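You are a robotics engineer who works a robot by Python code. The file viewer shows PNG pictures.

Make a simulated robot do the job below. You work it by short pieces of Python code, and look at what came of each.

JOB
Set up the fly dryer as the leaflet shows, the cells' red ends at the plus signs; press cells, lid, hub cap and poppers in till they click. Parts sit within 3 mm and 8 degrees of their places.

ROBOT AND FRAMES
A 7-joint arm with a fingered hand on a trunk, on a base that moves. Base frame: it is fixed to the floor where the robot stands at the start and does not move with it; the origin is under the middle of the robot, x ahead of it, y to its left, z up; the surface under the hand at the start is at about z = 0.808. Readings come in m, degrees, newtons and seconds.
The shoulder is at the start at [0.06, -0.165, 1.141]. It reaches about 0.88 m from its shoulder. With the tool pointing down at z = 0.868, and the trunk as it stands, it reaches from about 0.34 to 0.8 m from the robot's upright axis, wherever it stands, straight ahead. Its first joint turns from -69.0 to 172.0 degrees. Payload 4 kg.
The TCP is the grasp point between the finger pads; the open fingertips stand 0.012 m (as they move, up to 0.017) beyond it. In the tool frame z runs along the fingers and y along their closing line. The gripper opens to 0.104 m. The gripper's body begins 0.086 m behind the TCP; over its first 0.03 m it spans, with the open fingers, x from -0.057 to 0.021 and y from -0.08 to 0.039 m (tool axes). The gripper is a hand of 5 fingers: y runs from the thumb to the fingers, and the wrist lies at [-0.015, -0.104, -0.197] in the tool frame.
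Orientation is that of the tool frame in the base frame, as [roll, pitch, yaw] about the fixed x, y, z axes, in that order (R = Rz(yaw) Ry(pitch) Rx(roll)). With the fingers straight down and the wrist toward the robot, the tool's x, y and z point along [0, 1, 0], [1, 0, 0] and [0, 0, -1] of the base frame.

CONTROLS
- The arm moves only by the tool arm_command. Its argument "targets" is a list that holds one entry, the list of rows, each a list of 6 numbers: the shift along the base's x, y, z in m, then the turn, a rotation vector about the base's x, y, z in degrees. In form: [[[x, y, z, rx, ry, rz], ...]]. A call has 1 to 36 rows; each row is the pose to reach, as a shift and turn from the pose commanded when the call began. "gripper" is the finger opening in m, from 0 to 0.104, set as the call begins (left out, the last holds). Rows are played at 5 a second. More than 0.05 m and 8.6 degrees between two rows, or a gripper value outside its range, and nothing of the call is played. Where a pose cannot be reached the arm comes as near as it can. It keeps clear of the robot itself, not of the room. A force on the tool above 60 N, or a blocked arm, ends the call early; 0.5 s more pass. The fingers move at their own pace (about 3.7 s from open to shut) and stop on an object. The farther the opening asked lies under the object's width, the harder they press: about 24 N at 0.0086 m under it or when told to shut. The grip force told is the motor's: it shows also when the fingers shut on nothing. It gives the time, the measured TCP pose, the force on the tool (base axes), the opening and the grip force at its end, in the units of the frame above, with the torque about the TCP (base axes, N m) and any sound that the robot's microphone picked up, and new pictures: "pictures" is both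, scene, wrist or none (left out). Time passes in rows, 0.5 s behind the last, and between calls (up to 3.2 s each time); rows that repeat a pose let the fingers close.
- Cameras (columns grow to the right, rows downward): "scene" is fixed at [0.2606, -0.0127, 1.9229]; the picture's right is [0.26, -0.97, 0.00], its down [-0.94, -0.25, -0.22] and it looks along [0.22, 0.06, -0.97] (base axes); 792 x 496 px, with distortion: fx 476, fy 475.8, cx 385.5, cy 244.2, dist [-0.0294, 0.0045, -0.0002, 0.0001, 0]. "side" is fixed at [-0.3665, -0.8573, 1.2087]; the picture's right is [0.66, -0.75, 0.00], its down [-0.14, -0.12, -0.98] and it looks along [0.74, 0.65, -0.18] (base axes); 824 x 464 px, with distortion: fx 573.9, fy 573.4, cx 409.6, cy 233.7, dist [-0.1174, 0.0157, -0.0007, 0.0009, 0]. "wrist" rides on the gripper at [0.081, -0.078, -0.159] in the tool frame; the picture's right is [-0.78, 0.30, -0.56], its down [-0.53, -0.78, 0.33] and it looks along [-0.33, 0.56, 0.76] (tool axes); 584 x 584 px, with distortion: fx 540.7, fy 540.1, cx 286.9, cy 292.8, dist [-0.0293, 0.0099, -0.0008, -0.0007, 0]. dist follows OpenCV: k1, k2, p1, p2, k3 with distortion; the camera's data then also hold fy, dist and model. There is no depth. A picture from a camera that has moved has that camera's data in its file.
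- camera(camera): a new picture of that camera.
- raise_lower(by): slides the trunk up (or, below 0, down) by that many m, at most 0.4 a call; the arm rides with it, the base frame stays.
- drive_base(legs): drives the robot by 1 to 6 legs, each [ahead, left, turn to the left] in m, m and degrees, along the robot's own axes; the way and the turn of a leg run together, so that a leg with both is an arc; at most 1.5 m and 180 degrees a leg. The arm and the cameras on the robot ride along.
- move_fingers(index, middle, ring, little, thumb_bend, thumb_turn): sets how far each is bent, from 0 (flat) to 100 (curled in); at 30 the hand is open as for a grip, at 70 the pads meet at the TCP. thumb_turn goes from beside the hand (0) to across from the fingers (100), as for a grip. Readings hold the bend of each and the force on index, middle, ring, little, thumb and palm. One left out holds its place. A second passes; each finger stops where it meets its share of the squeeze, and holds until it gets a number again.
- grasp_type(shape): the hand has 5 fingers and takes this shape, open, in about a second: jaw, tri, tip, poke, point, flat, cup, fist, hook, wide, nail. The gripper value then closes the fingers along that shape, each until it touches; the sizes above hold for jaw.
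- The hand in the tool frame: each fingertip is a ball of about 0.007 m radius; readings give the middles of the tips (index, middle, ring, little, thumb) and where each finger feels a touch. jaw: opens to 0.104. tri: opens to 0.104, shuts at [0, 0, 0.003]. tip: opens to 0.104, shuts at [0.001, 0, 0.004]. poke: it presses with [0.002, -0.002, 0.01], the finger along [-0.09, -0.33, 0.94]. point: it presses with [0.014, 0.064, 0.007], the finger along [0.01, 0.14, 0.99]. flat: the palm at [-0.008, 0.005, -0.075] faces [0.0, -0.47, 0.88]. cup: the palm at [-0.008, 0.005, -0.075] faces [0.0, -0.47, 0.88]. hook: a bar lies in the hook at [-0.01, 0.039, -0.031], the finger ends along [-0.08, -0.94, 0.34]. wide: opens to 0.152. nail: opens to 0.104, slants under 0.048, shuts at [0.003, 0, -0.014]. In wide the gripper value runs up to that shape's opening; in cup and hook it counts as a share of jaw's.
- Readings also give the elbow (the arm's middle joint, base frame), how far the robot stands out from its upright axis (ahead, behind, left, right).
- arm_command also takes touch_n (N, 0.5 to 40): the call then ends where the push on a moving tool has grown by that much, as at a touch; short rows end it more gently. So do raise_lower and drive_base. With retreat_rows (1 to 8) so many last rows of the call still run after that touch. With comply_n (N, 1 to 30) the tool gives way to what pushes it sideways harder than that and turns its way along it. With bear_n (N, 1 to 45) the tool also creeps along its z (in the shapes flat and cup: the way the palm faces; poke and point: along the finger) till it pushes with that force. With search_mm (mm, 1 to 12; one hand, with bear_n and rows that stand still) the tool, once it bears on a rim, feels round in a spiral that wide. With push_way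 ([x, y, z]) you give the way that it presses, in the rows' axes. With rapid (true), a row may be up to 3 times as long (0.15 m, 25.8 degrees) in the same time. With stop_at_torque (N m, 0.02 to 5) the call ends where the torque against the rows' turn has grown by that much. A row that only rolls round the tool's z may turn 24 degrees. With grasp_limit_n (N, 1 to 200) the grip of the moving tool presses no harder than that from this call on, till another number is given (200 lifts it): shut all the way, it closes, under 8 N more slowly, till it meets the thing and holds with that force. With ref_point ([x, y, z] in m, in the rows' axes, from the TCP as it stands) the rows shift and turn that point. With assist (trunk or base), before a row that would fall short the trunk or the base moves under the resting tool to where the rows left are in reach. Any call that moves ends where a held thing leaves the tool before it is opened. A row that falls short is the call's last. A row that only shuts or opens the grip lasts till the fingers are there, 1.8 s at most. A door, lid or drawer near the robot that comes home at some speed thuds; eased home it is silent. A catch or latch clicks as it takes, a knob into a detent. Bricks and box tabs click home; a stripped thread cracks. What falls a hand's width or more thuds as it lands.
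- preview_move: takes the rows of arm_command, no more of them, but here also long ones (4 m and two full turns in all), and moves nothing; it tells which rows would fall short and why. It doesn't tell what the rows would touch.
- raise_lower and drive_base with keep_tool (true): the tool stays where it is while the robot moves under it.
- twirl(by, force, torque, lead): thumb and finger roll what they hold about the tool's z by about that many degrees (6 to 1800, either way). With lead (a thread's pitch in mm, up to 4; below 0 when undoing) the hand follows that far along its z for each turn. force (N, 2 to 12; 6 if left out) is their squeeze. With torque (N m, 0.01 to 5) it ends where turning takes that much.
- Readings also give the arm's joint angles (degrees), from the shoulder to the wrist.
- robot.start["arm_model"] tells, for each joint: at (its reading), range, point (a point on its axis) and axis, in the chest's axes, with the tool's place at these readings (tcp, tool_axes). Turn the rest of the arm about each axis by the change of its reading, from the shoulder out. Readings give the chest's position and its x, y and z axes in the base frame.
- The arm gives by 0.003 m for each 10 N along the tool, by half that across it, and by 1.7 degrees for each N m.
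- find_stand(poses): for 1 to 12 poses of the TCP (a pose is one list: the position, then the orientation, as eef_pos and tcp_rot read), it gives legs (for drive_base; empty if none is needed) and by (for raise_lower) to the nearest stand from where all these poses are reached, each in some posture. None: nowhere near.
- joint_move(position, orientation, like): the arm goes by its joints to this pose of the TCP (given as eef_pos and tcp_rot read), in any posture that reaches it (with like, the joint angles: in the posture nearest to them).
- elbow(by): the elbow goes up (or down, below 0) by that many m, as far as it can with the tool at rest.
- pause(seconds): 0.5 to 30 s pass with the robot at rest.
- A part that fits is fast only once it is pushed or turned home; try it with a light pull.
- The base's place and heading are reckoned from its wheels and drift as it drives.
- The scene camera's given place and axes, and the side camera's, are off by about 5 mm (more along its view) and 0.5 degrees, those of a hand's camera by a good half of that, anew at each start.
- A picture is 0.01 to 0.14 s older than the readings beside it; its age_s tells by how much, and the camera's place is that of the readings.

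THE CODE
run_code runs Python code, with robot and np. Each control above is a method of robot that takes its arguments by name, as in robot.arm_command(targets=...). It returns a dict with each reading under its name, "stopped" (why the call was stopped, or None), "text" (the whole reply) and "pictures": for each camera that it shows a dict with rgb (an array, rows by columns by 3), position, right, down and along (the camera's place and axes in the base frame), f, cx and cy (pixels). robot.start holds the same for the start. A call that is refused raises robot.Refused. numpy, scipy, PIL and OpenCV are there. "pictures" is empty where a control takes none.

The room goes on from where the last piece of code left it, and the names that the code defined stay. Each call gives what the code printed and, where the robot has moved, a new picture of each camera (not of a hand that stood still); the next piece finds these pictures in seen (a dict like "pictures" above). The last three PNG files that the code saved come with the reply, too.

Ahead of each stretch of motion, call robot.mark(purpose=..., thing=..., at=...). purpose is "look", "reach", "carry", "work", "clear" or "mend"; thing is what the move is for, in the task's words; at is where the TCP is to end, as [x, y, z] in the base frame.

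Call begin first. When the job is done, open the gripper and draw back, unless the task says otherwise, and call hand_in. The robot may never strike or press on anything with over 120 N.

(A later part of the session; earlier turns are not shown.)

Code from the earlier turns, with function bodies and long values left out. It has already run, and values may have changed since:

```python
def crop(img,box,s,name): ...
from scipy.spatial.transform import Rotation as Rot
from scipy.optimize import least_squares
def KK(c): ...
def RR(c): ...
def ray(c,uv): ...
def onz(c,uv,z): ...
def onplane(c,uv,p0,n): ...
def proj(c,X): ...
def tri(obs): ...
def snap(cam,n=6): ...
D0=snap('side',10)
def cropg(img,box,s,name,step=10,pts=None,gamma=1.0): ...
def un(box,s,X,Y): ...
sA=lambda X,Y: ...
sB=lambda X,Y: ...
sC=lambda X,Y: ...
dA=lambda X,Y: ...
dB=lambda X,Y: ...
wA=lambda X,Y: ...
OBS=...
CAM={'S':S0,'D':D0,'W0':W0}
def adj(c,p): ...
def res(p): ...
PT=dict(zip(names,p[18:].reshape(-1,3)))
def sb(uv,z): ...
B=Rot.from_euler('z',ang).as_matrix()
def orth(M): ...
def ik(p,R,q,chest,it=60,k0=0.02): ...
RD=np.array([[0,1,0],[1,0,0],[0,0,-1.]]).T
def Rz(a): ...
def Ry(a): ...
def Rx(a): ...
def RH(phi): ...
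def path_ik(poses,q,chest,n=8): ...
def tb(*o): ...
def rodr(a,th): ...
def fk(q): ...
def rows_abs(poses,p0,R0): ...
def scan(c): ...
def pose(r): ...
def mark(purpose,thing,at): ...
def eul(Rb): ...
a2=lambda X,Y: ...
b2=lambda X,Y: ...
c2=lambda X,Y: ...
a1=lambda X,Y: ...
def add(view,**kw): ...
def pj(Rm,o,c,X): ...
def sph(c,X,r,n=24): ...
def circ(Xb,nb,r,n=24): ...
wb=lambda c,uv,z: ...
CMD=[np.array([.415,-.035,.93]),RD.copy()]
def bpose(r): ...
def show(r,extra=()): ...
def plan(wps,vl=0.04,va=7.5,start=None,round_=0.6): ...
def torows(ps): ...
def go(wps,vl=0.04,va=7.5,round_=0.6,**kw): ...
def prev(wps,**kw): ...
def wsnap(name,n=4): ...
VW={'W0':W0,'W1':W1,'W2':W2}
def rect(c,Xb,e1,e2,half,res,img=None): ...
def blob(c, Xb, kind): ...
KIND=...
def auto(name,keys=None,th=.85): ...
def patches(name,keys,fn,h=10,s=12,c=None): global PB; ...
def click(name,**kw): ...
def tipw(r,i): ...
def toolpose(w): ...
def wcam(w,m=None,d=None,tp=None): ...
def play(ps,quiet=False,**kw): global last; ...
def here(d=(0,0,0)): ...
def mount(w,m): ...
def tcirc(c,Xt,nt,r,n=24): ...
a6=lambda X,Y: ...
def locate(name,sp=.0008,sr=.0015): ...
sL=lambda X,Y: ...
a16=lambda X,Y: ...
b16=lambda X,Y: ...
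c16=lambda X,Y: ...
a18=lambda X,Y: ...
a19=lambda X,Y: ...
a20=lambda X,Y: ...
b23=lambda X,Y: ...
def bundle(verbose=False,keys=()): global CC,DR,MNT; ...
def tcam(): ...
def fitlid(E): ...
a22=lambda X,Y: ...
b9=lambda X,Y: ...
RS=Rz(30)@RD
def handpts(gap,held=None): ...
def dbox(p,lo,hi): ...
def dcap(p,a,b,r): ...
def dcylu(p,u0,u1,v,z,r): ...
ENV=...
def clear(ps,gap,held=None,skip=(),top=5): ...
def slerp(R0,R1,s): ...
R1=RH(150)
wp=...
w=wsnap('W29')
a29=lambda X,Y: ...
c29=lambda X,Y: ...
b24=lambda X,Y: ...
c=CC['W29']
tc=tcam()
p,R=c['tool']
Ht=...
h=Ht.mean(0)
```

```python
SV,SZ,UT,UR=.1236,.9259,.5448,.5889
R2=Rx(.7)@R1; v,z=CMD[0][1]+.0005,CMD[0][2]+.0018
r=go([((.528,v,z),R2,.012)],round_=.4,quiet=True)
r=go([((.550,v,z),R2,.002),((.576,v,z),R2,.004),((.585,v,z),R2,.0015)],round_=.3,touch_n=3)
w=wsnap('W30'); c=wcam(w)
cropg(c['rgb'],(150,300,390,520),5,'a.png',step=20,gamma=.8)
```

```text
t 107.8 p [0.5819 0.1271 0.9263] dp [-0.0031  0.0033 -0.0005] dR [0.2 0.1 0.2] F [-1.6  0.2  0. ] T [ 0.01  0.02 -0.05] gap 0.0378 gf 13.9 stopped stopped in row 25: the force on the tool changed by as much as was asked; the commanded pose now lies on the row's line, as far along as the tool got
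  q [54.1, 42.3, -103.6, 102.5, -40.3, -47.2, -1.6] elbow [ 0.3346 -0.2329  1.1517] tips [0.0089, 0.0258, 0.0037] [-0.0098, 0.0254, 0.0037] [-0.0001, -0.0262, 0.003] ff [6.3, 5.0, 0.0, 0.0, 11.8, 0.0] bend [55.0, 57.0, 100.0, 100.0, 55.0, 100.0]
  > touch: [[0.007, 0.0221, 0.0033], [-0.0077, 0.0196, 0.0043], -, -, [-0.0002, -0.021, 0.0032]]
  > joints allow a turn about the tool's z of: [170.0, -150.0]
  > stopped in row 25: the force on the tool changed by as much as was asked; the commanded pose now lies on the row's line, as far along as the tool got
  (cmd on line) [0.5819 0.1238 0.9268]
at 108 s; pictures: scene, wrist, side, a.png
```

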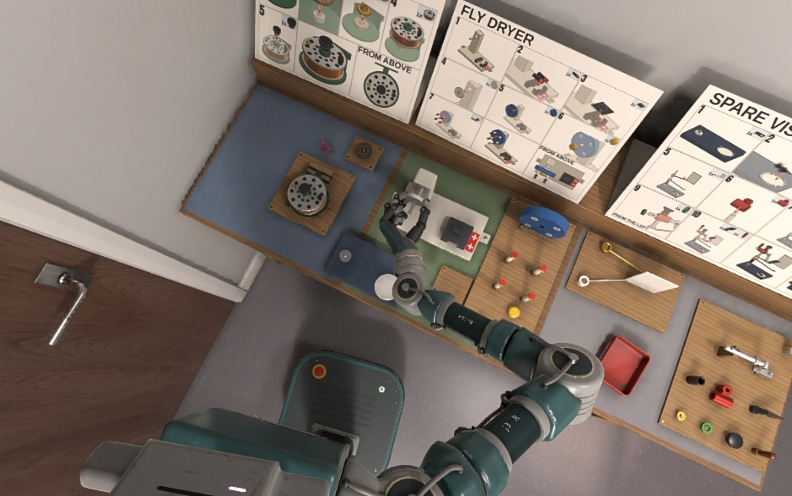

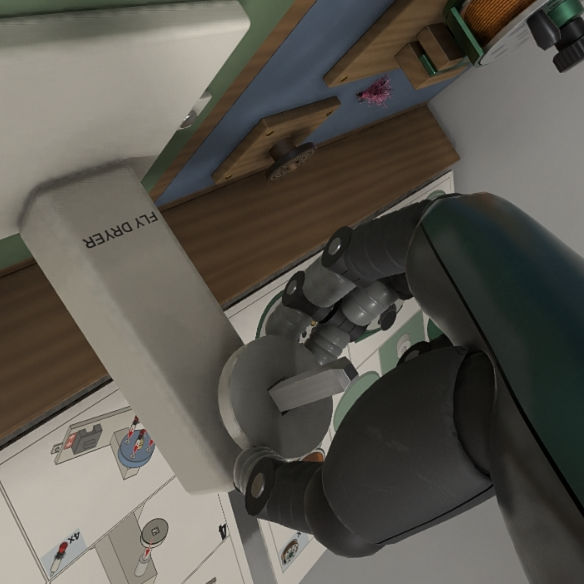

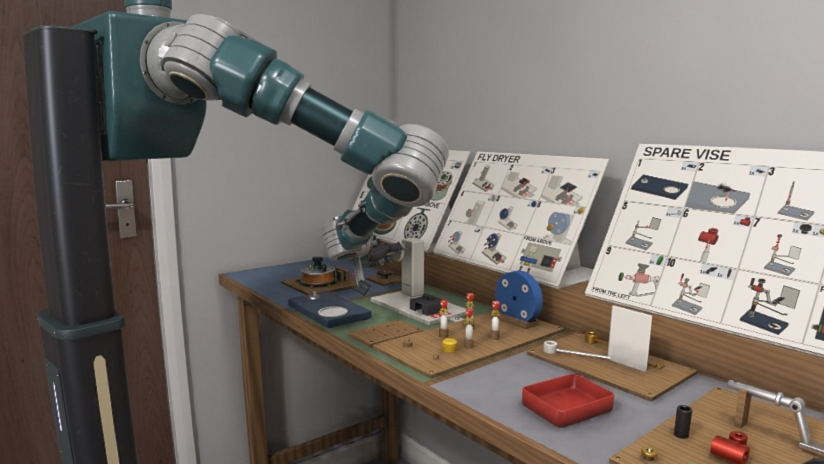

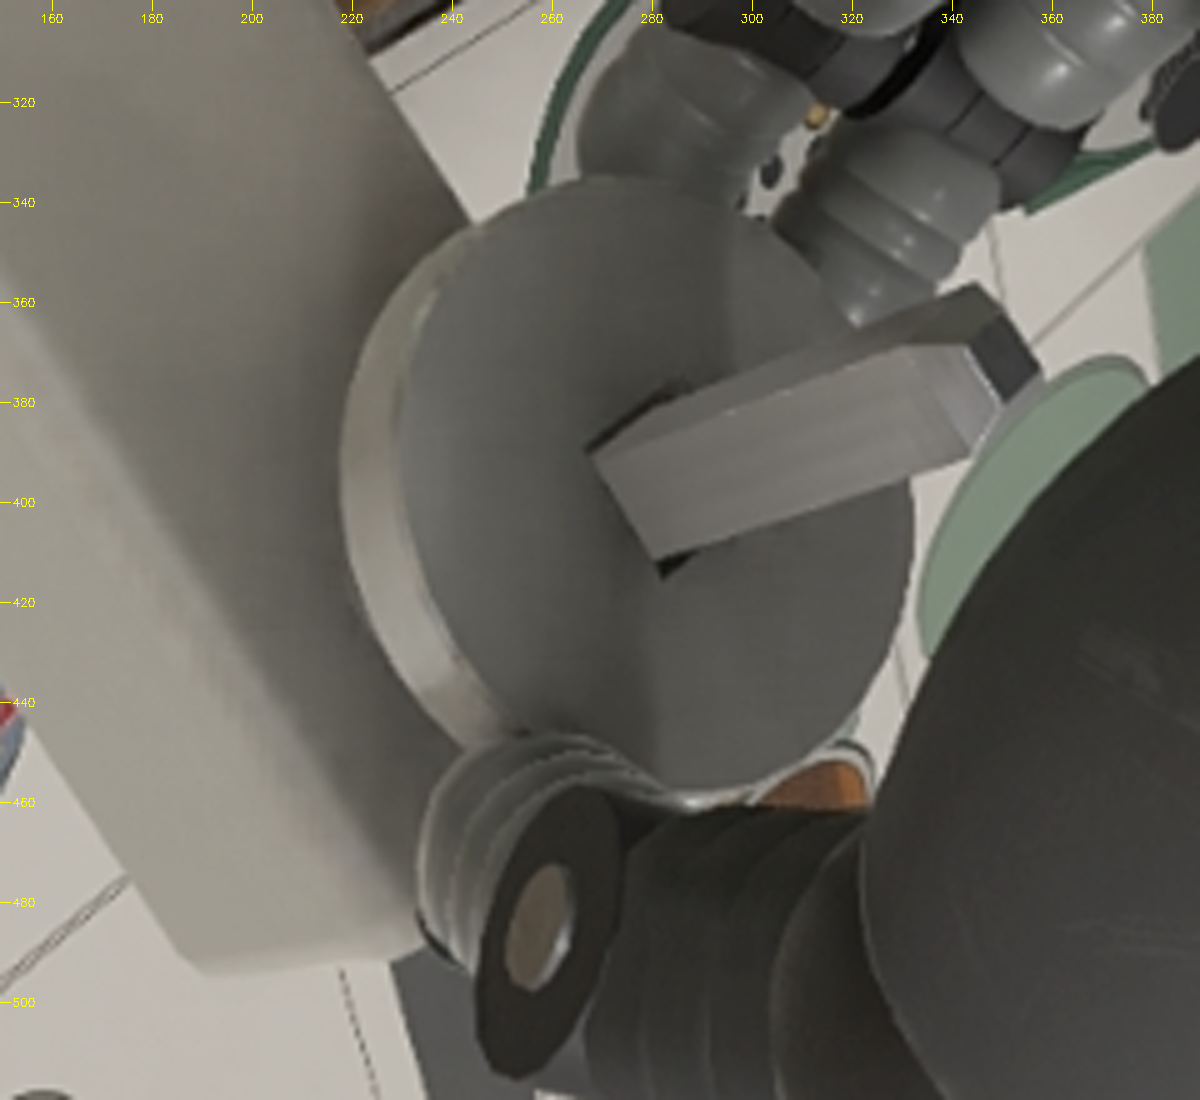

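```python
wc=B.T@np.mean([PT[k] for k in('h_ul','h_ur','h_ll','h_lr')],0); print(wc,[B.T@PT[k]-wc for k in('h_ul','h_ur','h_ll','h_lr')])
c=CC['W0']; cropg(c['rgb'],(105,145,245,280),8,'a.png',pts=np.vstack([proj(c,circ(wc+[du,0,0],(1,0,0),.055,60)) for du in(0,.022)]),gamma=.7)
c=CC['W3']; cropg(c['rgb'],(464,40,584,200),7,'b.png',pts=np.vstack([proj(c,circ(wc+[du,0,0],(1,0,0),.055,60)) for du in(0,.022)]),gamma=.7)
R0_=CMD[1]
wp=[((.52,.1238,.927),R0_,.018),((.50,.09,.96),slerp(R0_,RD,.2)),((.60,-.10,.99),slerp(R0_,RD,.8)),((wc[0]+.011,wc[1],.97),RD),((wc[0]+.011,wc[1],.94),RD,.015)]
clear(plan(wp,va=8),.056); prev(wp+[((wc[0]+.011,wc[1],.904),RD)],va=8)
```

```text
[ 0.6707 -0.1614  0.8641] [array([0.0001, 0.027 , 0.0269]), array([-0.0002, -0.027 ,  0.0272]), array([ 0.0001,  0.0269, -0.0271]), array([ 0.    , -0.0269, -0.027 ])]
clearance [('shaft', (0.0138, 'ringdip', 0)), ('tower', (0.0205, 'thumbtip', 0)), ('wheel', (0.0217, 'thumbtip', 25)), ('leaflet', (0.0474, 'dip', 25)), ('vise', (0.0491, 'cam', 0))]
27 every row is in reach
fingertips at the last pose, as now bent (base frame): [[0.669, -0.278, 0.9], [0.664, -0.296, 0.9], [0.633, -0.306, 0.969], [0.628, -0.317, 0.975], [0.616, -0.278, 0.901]]
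at 108 s; pictures: scene, wrist, side, a.png, b.png
```

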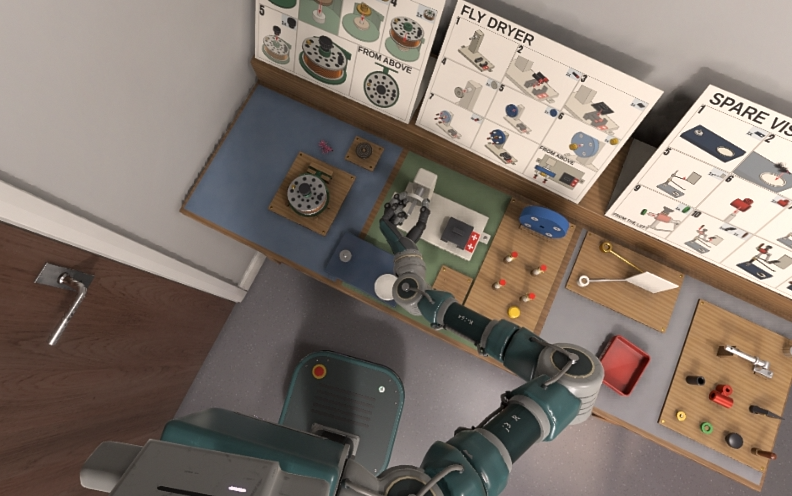

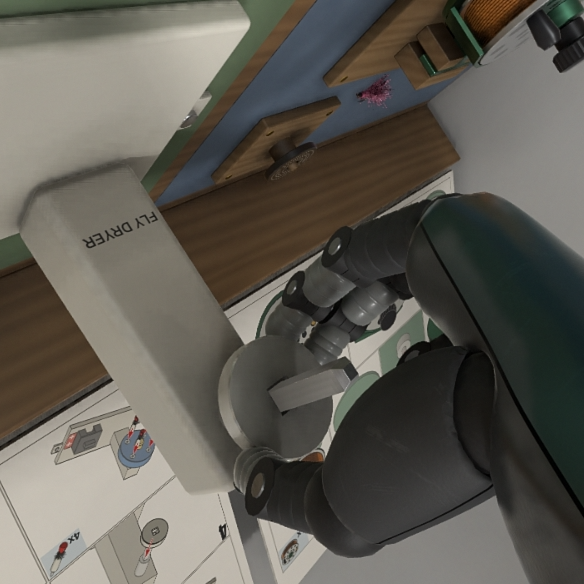

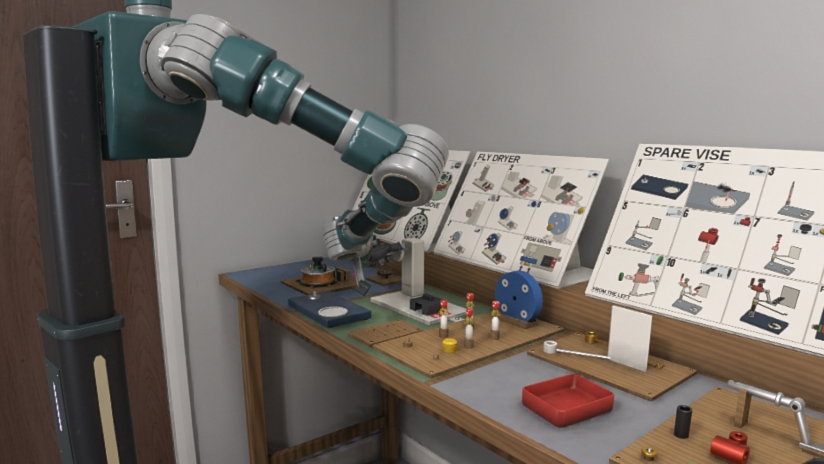

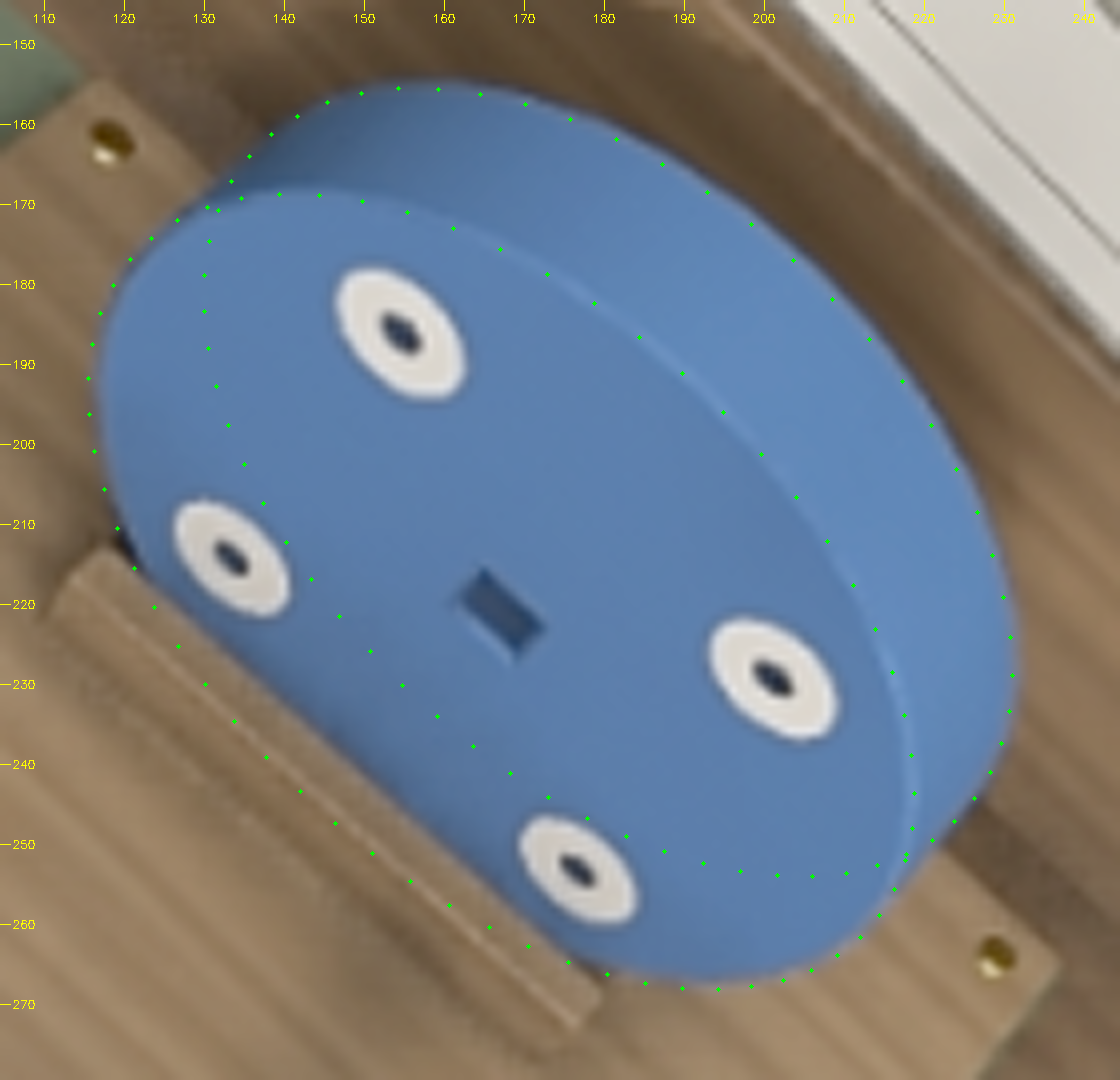

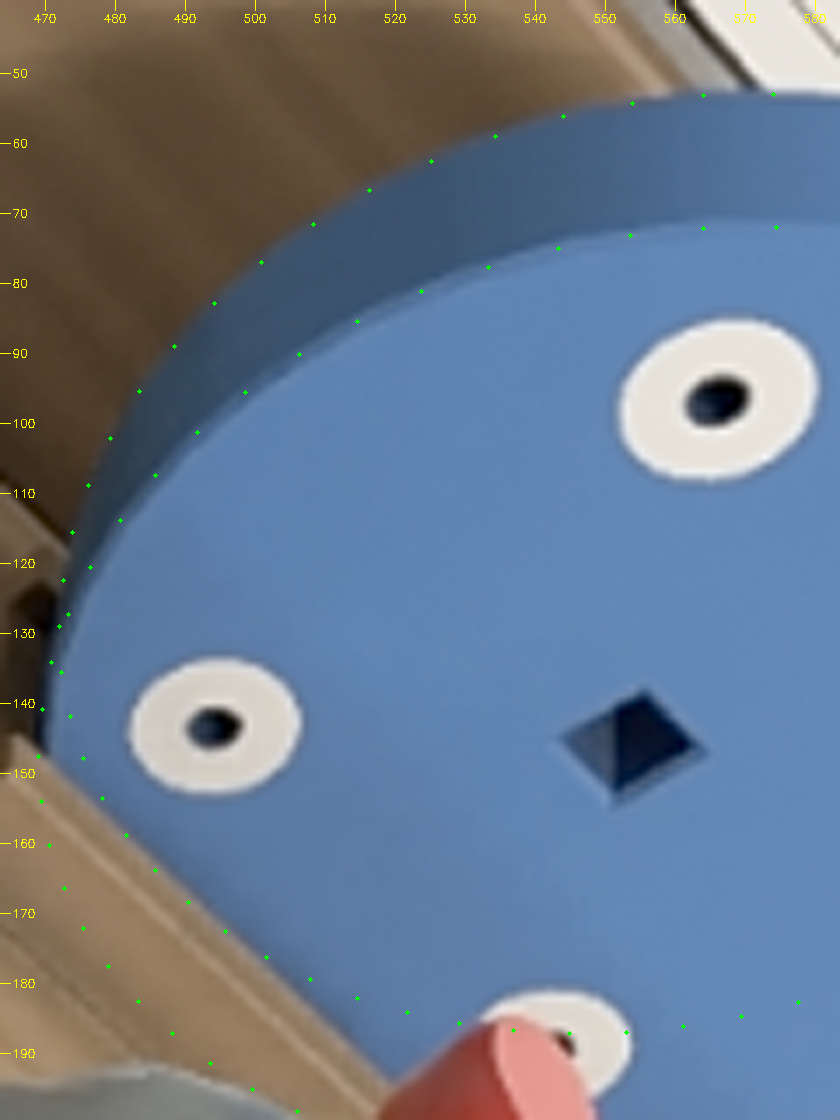

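```python
mark('clear','spacer disc',(.52,.1238,.927))
r=play([here()]*2,gripper=.054)
mark('reach','wheel',(.6823,wc[1],.904))
wp=[((.52,.1238,.927),R0_,.018),((.50,.09,.96),slerp(R0_,RD,.2)),((.60,-.10,.99),slerp(R0_,RD,.8)),((.6823,wc[1],.97),RD),((.6823,wc[1],.94),RD,.015)]
r=go(wp,va=8)
w=wsnap('W31'); auto('W31'); c=locate('W31')
ENV['spacer']=lambda p:dcylu(p,.581,.589,SV,SZ,.022)
```

```text
t 109.5 p [0.5826 0.1241 0.9267] dp [ 0.0007  0.0003 -0.0001] dR [0.2 0.1 0.2] F [-0.4 -0.5  1.1] T [-0.01 -0.   -0.02] gap 0.0532 gf 0.0 stopped None
  q [54.1, 42.3, -103.6, 102.4, -40.3, -47.2, -1.6] elbow [ 0.339  -0.2315  1.1527] tips [0.0089, 0.0333, 0.0035] [-0.0096, 0.034, 0.0041] [0.0006, -0.0353, 0.003] ff [0.0, 0.0, 0.0, 0.1, 0.0, 0.0] bend [50.0, 49.0, 96.0, 97.0, 50.0, 100.0]
  > mean force: [-0.71, 0.13, -0.04]
  > joints allow a turn about the tool's z of: [170.0, -150.0]
t 115.0 p [ 0.6823 -0.1615  0.9387] dp [-0.     -0.0001 -0.0013] dR [ 0.1 -0.  -0.1] F [-0.5  0.   0.5] T [ 0.01 -0.03  0.02] gap 0.0532 gf 0.1 stopped None
  q [53.0, 59.7, -65.6, 81.3, 49.8, -48.3, 40.7] elbow [ 0.2907 -0.3121  1.2048] tips [0.0089, 0.0333, 0.0035] [-0.0096, 0.034, 0.0041] [0.0006, -0.0353, 0.003] ff [0.1, 0.0, 0.0, 0.0, 0.1, 0.0] bend [50.0, 49.0, 95.0, 96.0, 50.0, 100.0]
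  > joints allow a turn about the tool's z of: [120.0, -80.0]
W31 h_ul [153.  416.8] 0.98 (6, 14) old 0
W31 h_ur [262.5 474.3] 0.77 (4, 9) old 0
W31 h_ll [110.8 435.4] 0.97 (4, 18) old 0
W31 h_lr [206.4 483.4] 0.96 (12, 25) old 0
W31 b_fl [ 59.9 307.3] 0.94 (1, 4) old 0
W31 b_fr [281.8 430.9] 0.3 (-31, -11) old 0
W31 v_fl [336.6 460.4] 0.33 (-38, -14) old 0
W31 4 cost 1.1 d [ 0.0005  0.     -0.0002 -0.0006 -0.0001  0.0006] tool [ 0.6828 -0.1613  0.9392] tool-cmd [ 0.0005  0.0001 -0.0008] [ 0.12  0.04 -0.08]
at 115 s; pictures: scene, wrist, side
```

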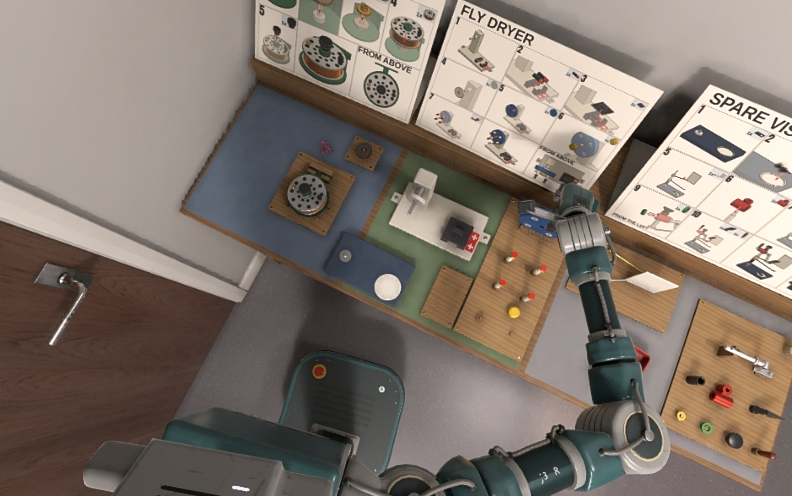

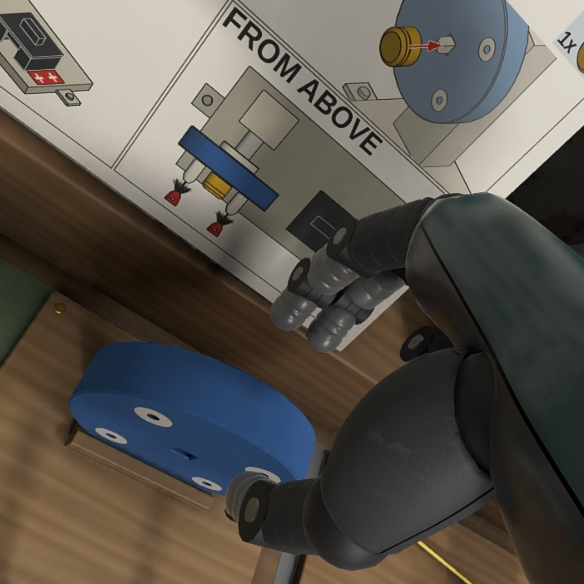

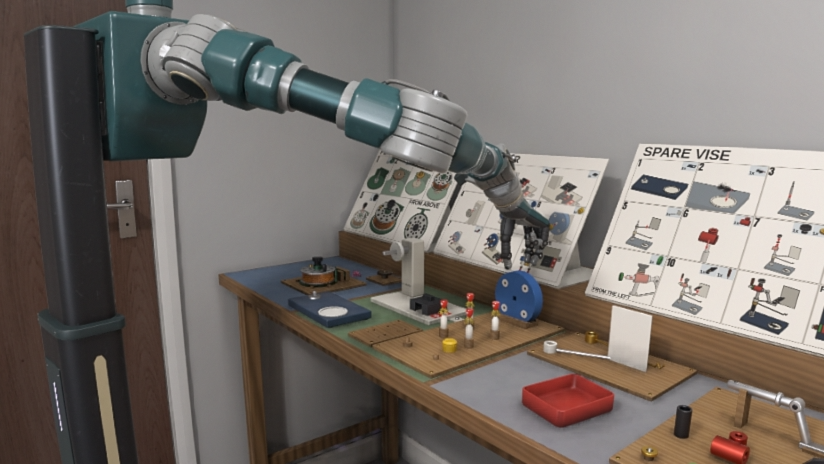

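```python
r=go([((.6818,-.1615,.904),RD,.008)],round_=0.4,touch_n=4,gripper=.034)
if not r['stopped']:
    r=play([here()]*4,gripper=0.0,grasp_limit_n=20)
w=wsnap('W32'); c=wcam(w)
cropg(c['rgb'],(90,290,370,520),4.5,'a.png',step=20,gamma=.7)
```

```text
t 117.2 p [ 0.6832 -0.1625  0.9043] dp [ 0.0014 -0.001   0.0003] dR [ 0.1 -0.1 -0.1] F [-0.6 -0.8 -0.8] T [0.03 0.03 0.  ] gap 0.0338 gf 0.1 stopped None
  q [50.0, 57.4, -65.9, 77.6, 47.6, -44.4, 41.3] elbow [ 0.2972 -0.3047  1.1903] tips [0.0093, 0.0248, 0.0035] [-0.0087, 0.0247, 0.0042] [-0.0001, -0.0251, 0.003] ff [0.0, 0.0, 0.0, 0.0, 0.0, 0.1] bend [57.0, 57.0, 95.0, 96.0, 57.0, 100.0]
  > joints allow a turn about the tool's z of: [110.0, -80.0]
t 119.2 p [ 0.683  -0.1622  0.9042] dp [ 0.0012 -0.0007  0.0002] dR [ 0.1 -0.1 -0.1] F [ 0.9 -0.4 -0.1] T [-0.01 -0.03  0.01] gap 0.0186 gf 20.1 stopped None
  q [50.0, 57.5, -65.9, 77.7, 47.4, -44.3, 41.4] elbow [ 0.2972 -0.3047  1.1903] tips [0.0088, 0.017, 0.0035] [-0.0086, 0.0156, 0.004] [-0.0003, -0.0169, 0.0025] ff [8.7, 10.2, 0.0, 0.0, 18.3, 0.0] bend [63.0, 63.0, 100.0, 100.0, 62.0, 100.0]
  > mean force: [0.05, 0.01, -0.03]
  > touch: [[0.0085, 0.0116, 0.0035], [-0.0092, 0.0121, 0.0037], -, -, [0.0001, -0.0116, 0.0034]]
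  > joints allow a turn about the tool's z of: [110.0, -80.0]
at 119 s; pictures: scene, wrist, side, a.png
```

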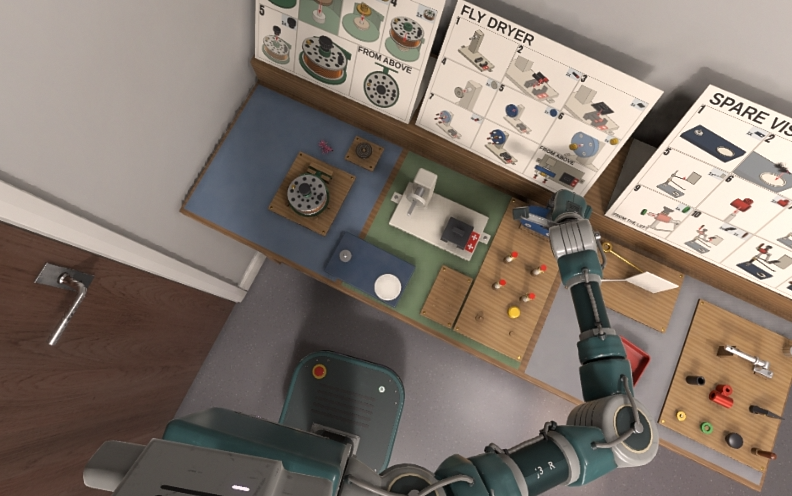

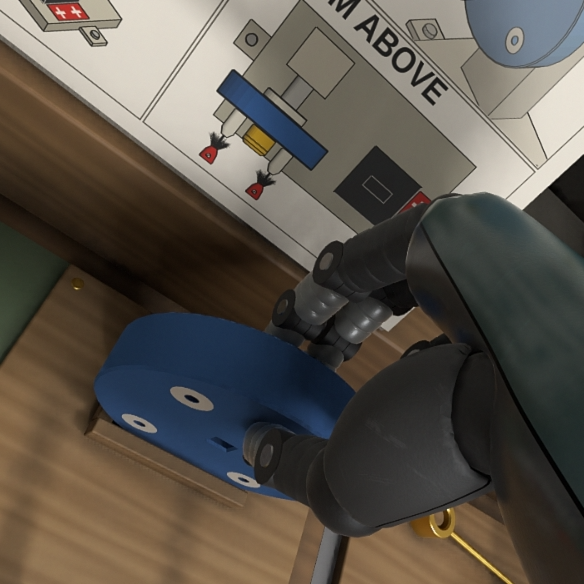

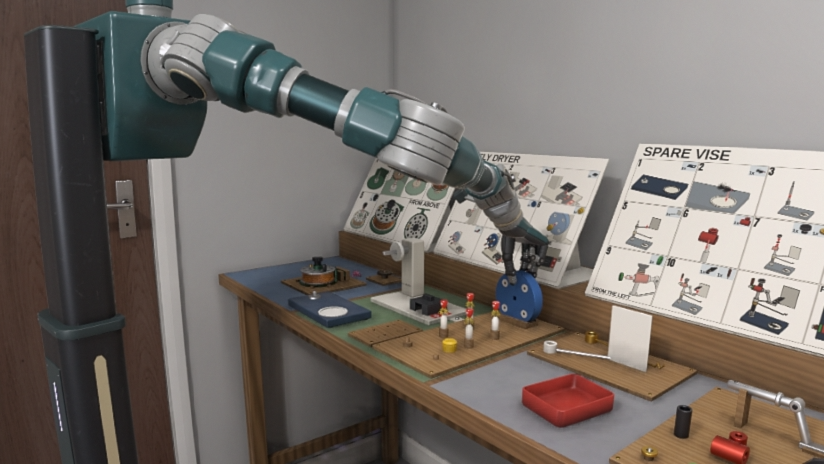

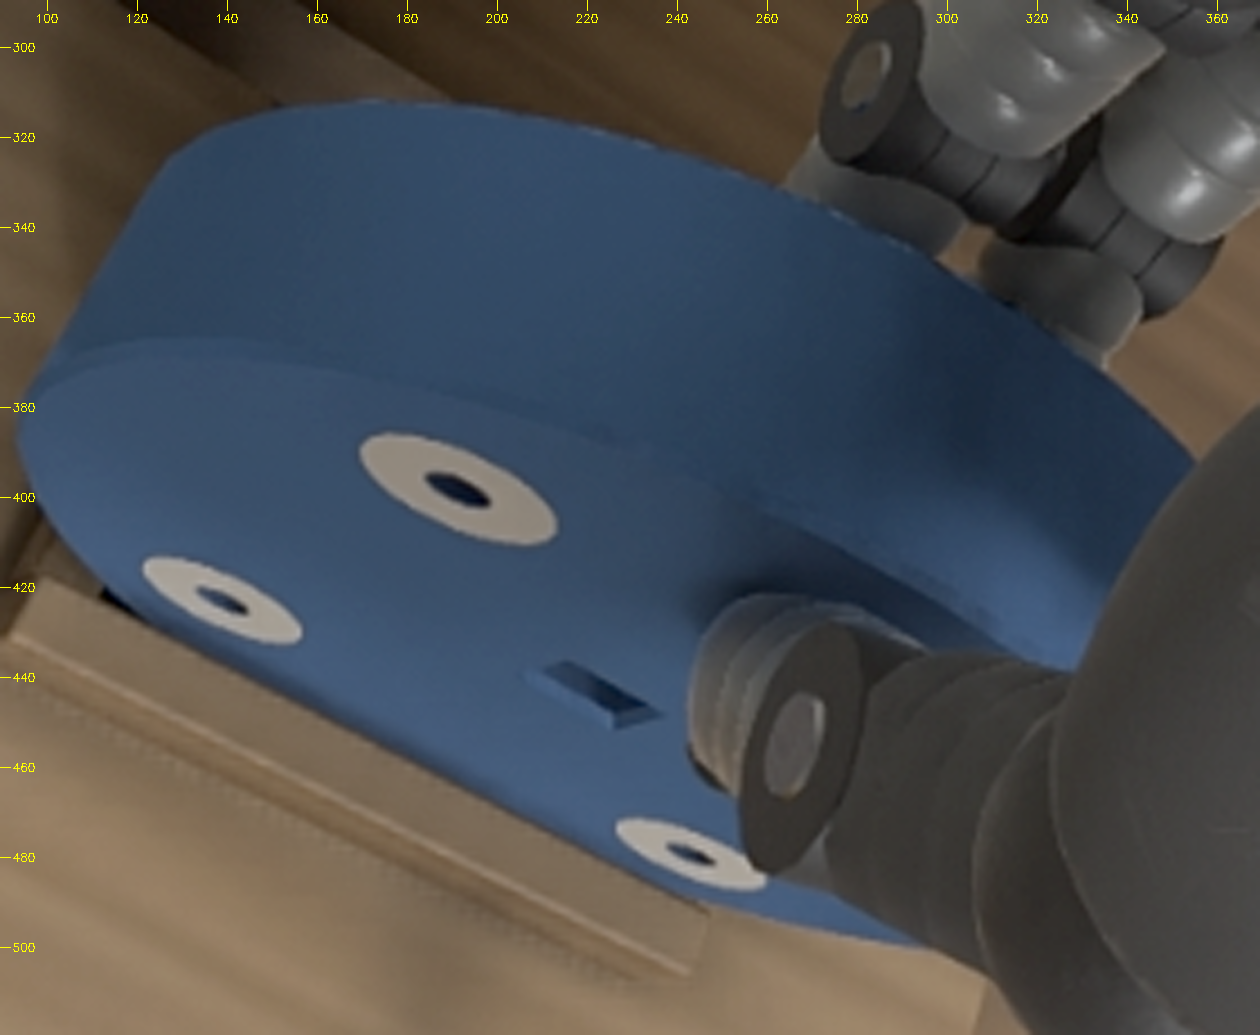

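```python
auto('W32',keys=['h_ul','h_ll','h_lr','b_fl']); CAM.pop('W32')
held=[('wheel',(.044*np.cos(t),0,.04+.044*np.sin(t)),.014) for t in np.arange(0,6.28,.3)]
wp=[((.6818,-.1615,.93),RD,.008),((.68,-.15,.985),RD),((.60,-.03,1.0),RD),((.515,.02,.985),RD),((.505,.10,.968),RD),((.515,SV,.966),RD,.015)]
ps=plan(wp,vl=.03); clear(ps[4:],.022,held,skip=('wheel',))
t=robot.preview_move(targets=[torows(ps+[(np.array([.57,SV,.966]),RD)])])['text']; print(t)
if t.startswith('every'):
    mark('carry','wheel',(.57,SV,.966))
    r=play(ps)
    w=wsnap('W33'); c=wcam(w)
    cropg(c['rgb'],(90,290,370,520),4.5,'a.png',step=20,gamma=.7)
```

```text
W32 h_ul [191.5 398.6] 0.97 (11, -3) old 0
W32 h_ll [139.1 423.1] 0.97 (15, -17) old 0
W32 h_lr [243.  479.6] 0.94 (33, 20) old 0
W32 b_fl [ 77.1 282.8] 0.94 (11, -2) old 0
clearance [('shaft', (0.0226, 'wheel', 12)), ('leaflet', (0.0326, 'wheel', 0)), ('bench', (0.035, 'wheel', 0)), ('shelf', (0.0426, 'wheel', 0)), ('spacer', (0.0434, 'dip', 16))]
every row is in reach
fingertips at the last pose, as now bent (base frame): [[0.602, 0.024, 0.962], [0.597, 0.007, 0.962], [0.572, -0.005, 1.03], [0.569, -0.016, 1.035], [0.567, 0.021, 0.963]]
t 123.6 p [0.5155 0.1244 0.9653] dp [ 0.0005  0.0008 -0.0007] dR [ 0.   0.  -0.1] F [ 0.3 -0.   0.5] T [ 0.05 -0.01  0.01] gap 0.0179 gf 19.9 stopped None
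  q [51.7, 36.6, -72.4, 114.7, 23.0, -90.1, 80.2] elbow [ 0.3459 -0.2024  1.1417] tips [0.008, 0.0164, 0.0041] [-0.0097, 0.0162, 0.0049] [-0.0015, -0.0172, 0.0031] ff [9.1, 10.2, 0.0, 0.0, 19.3, 0.0] bend [63.0, 63.0, 100.0, 100.0, 62.0, 100.0]
  > touch: [[0.0088, 0.0125, 0.0047], [-0.0091, 0.0115, 0.0047], -, -, [-0.0017, -0.0119, 0.0028]]
  > joints allow a turn about the tool's z of: [90.0, -240.0]
at 124 s; pictures: scene, wrist, side, a.png
```

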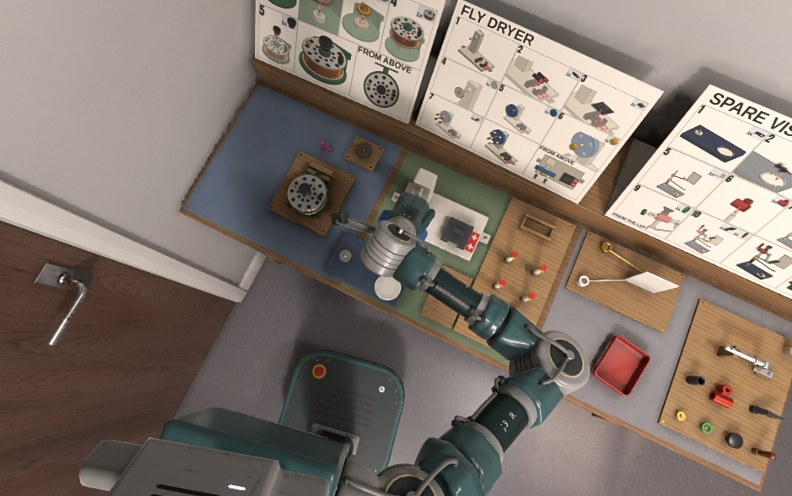

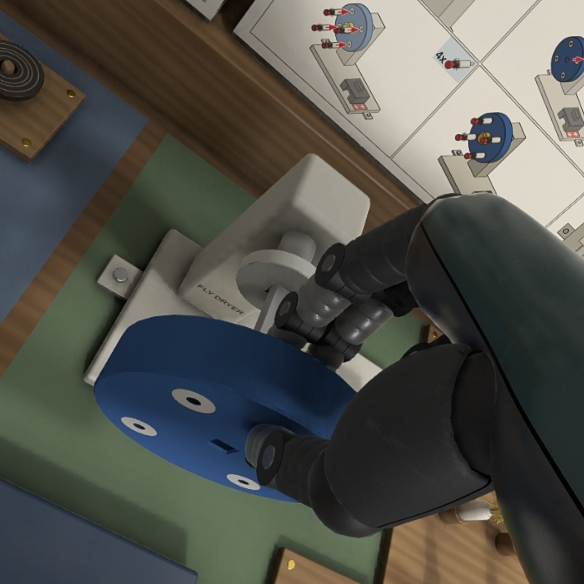

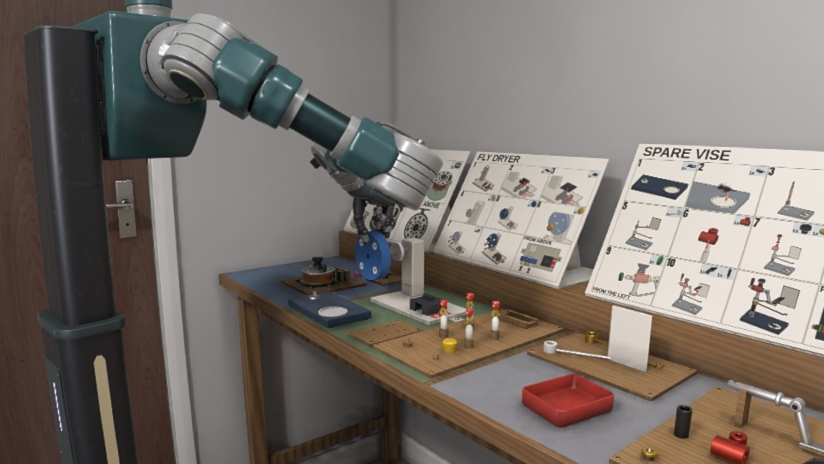

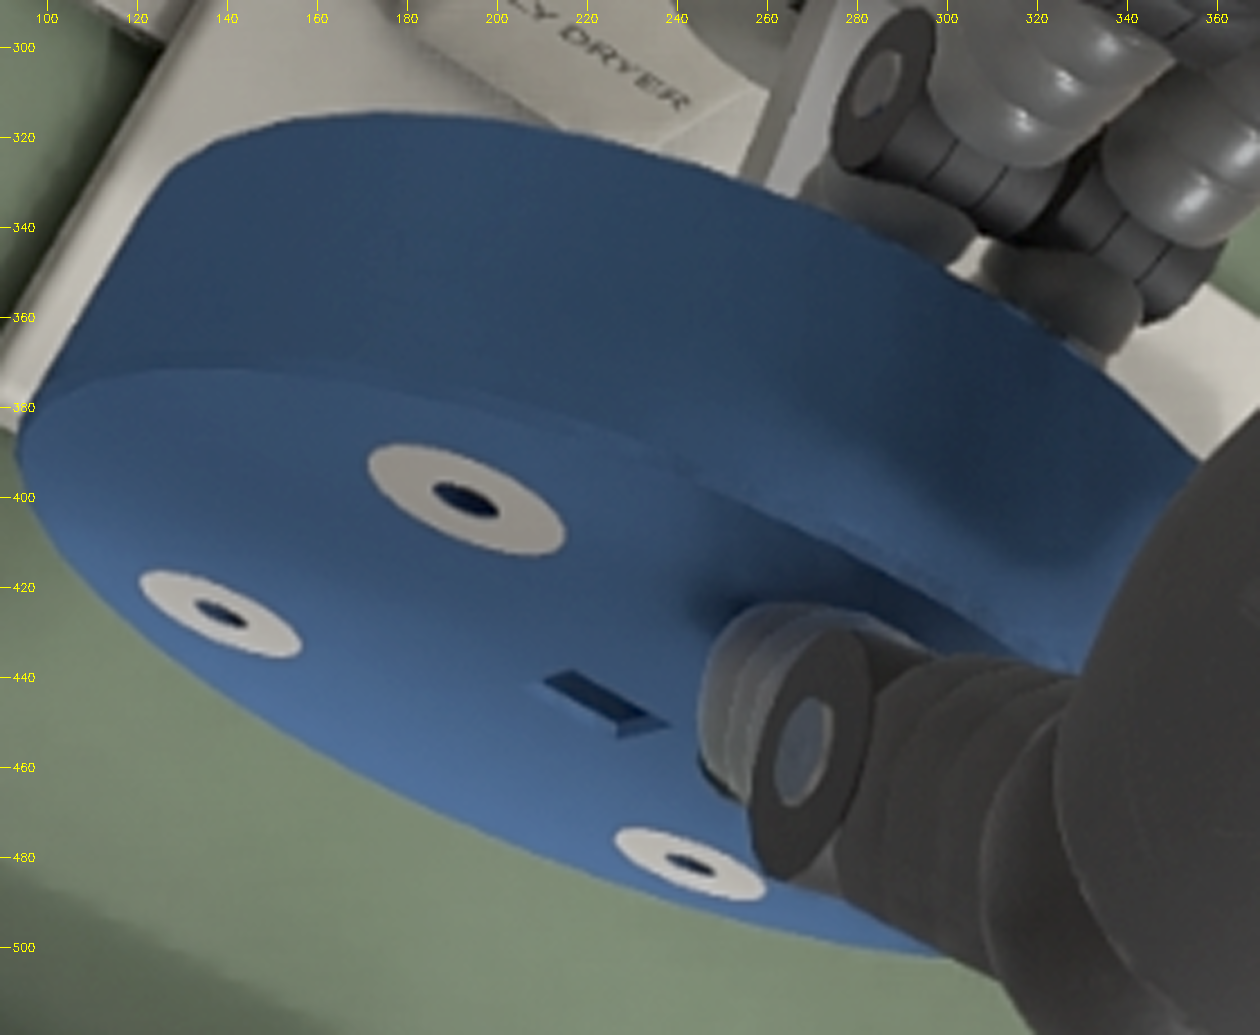

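```python
for k in('h_ul','h_ll','h_lr'): OBS[k].pop('W32',None)
KIND.update(r_nr='screw',r_fr='screw')
for k in('h_ul','h_ur','h_ll','h_lr'): KIND.pop(k)
auto('W33')
patches('W33',['screwL','c_fl','r_nr','r_fr'],'a.png')
D33=snap('side',10); 
def fixed(name,img):
    c=dict(CC[name]); c['rgb']=img['rgb']; return c
cd=fixed('D',D33)
HO={'ul':(0,.027,.027),'ur':(0,-.027,.027),'ll':(0,.027,-.027),'lr':(0,-.027,-.027)}
g=np.array([.5035,.1236,.9255])
RO=[]
for k,o in HO.items():
    b=blob(cd,g+o,'ring'); print('D',k,np.round(b[0],2),b[1:]); RO.append(('D',k,b[0]))
    b0=blob(fixed('D',D0),B.T@PT['h_'+k],'ring'); print('   ref',np.round(np.array(b0[0])-proj(cd,PT['h_'+k])[0],2))
    if k!='ur': b=blob(c,g+o,'ring'); print('W',k,np.round(b[0],2),b[1:]); RO.append(('W',k,b[0]))
cropg(D33['rgb'],(345,215,430,290),12,'b.png',gamma=.8,pts=[x[2] for x in RO if x[0]=='D'])
```

```text
W33 plusN [361.1 474.5] 0.13 (11, 17) old 0
W33 plusF [372.  442.1] 0.12 (43, 1) old 0
W33 c_fl [290.7 563.4] 0.9 (2, -4) old 0
W33 b_fl [434.7 333.7] 0.87 (2, -3) old 0
W33 b_fr [537.4 408.7] 0.48 (-5, -13) old 0
W33 v_nl [566.2 568. ] 0.42 (49, -31) old 0
W33 v_fl [562.8 428.5] 0.35 (-33, 4) old 0
W33 r_nr [ 25.9 141.8] 0.95 (2, -4) old 0
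W33 r_fr [70.5 92.6] 0.9 (-1, -7) old 0
D ul [360.8  241.98] (0.7924823760986328, (-3, 3))
   ref [-0.14 -0.04]
W ul [193.28 400.91] (0.9643797278404236, (7, -4))
D ur [374.19 245.78] (0.8979706168174744, (-17, 4))
   ref [-0.04  0.08]
D ll [361.05 265.38] (0.8306920528411865, (-5, 8))
   ref [-0.1  -0.08]
W ll [138.64 426.22] (0.9541467428207397, (14, 12))
D lr [374.33 269.86] (0.8895593285560608, (-19, 8))
   ref [-0.    0.05]
W lr [242.9  481.73] (0.9228665828704834, (33, 41))
at 124 s; pictures: a.png, b.png
```

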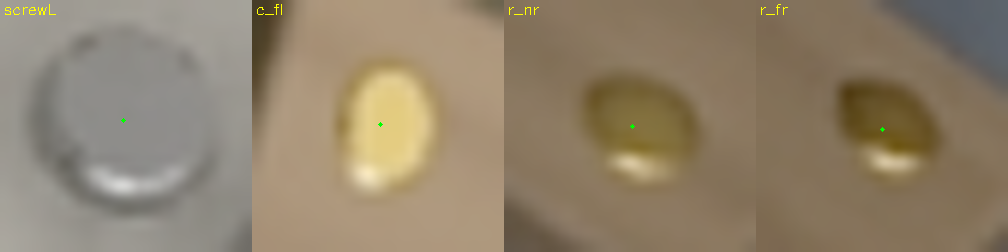

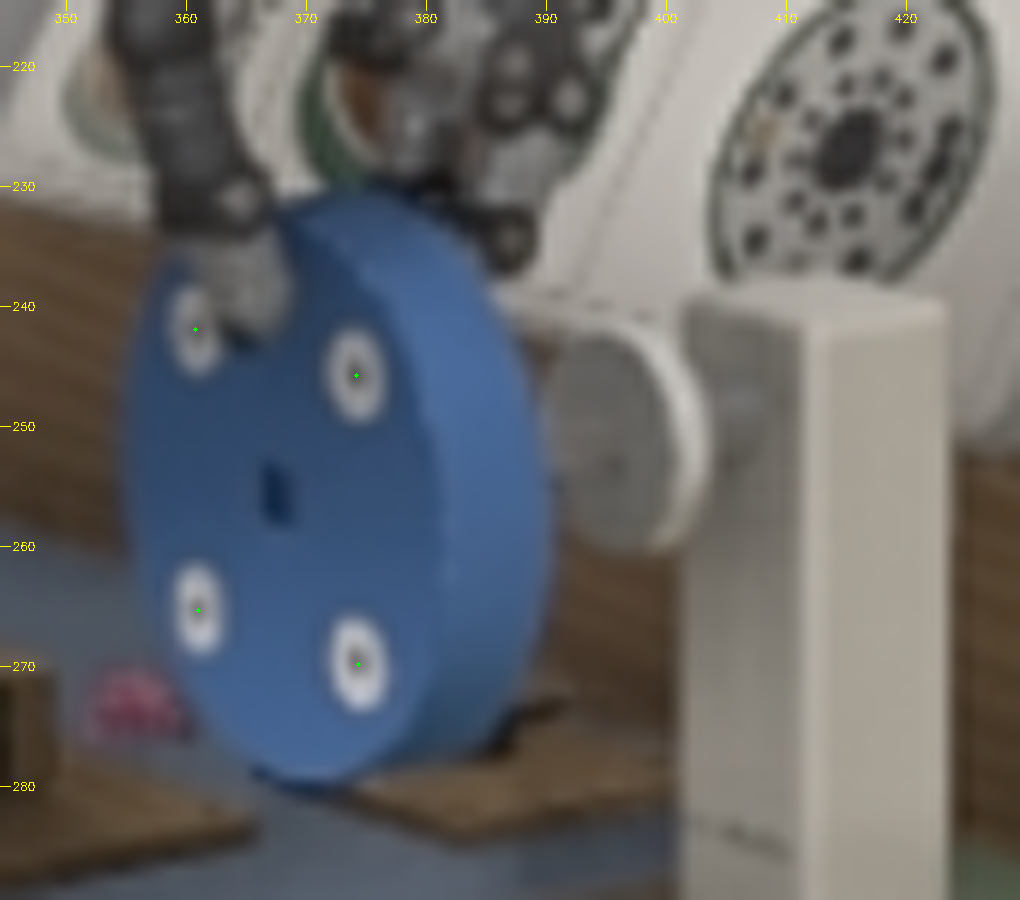

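```python
click('W33',screwL=(129,118))
c=locate('W33')
def fitwheel(RO,cams,g,prior=.05):
    def f(p):
        R=Rot.from_rotvec(p[3:6]).as_matrix(); r=[]
        for cn,k,uv in RO:
            e=proj(cams[cn],B@(p[:3]+R@np.array(HO[k])))[0]-uv
            r+=list((e+p[6:8])/(.12 if k!='ul' else .25) if cn=='D' else e/.25)
        return np.r_[r,p[6:8]/.3,p[3:6]/prior]
    s=least_squares(f,np.r_[g,0,0,0,0,0],x_scale=[.001]*6+[1,1]); sd=np.sqrt(np.diag(np.linalg.inv(s.jac.T@s.jac)))
    print('cost',s.cost,s.x[:3],np.degrees(s.x[3:6]),s.x[6:],'sd',sd[:3],np.degrees(sd[3:6])); return s.x[:3],Rot.from_rotvec(s.x[3:6]).as_matrix()
pw,Rw=fitwheel(RO,{'D':cd,'W':c},g)
print('back hole',pw+Rw@[.0225,0,0])
cropg(c['rgb'],(90,290,370,520),4.5,'a.png',step=20,gamma=.7,pts=np.vstack([proj(c,circ(pw+Rw@[du,0,0],Rw[:,0],.0547,90)) for du in(0.001,.0225)]))
```

```text
W33 5 cost 1.3 d [-0.0002  0.0003 -0.0001 -0.0004  0.0005 -0.0002] tool [0.5154 0.1241 0.965 ] tool-cmd [ 0.0004  0.0005 -0.001 ] [ 0.01  0.04 -0.1 ]
cost 0.6187235164598454 [0.5027 0.1229 0.9256] [-0.3571  0.514  -1.0063] [-0.1401  0.1168] sd [0.0002 0.0002 0.0005] [0.1011 0.1375 0.1449]
back hole [0.5252 0.1225 0.9254]
at 124 s; pictures: a.png
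```

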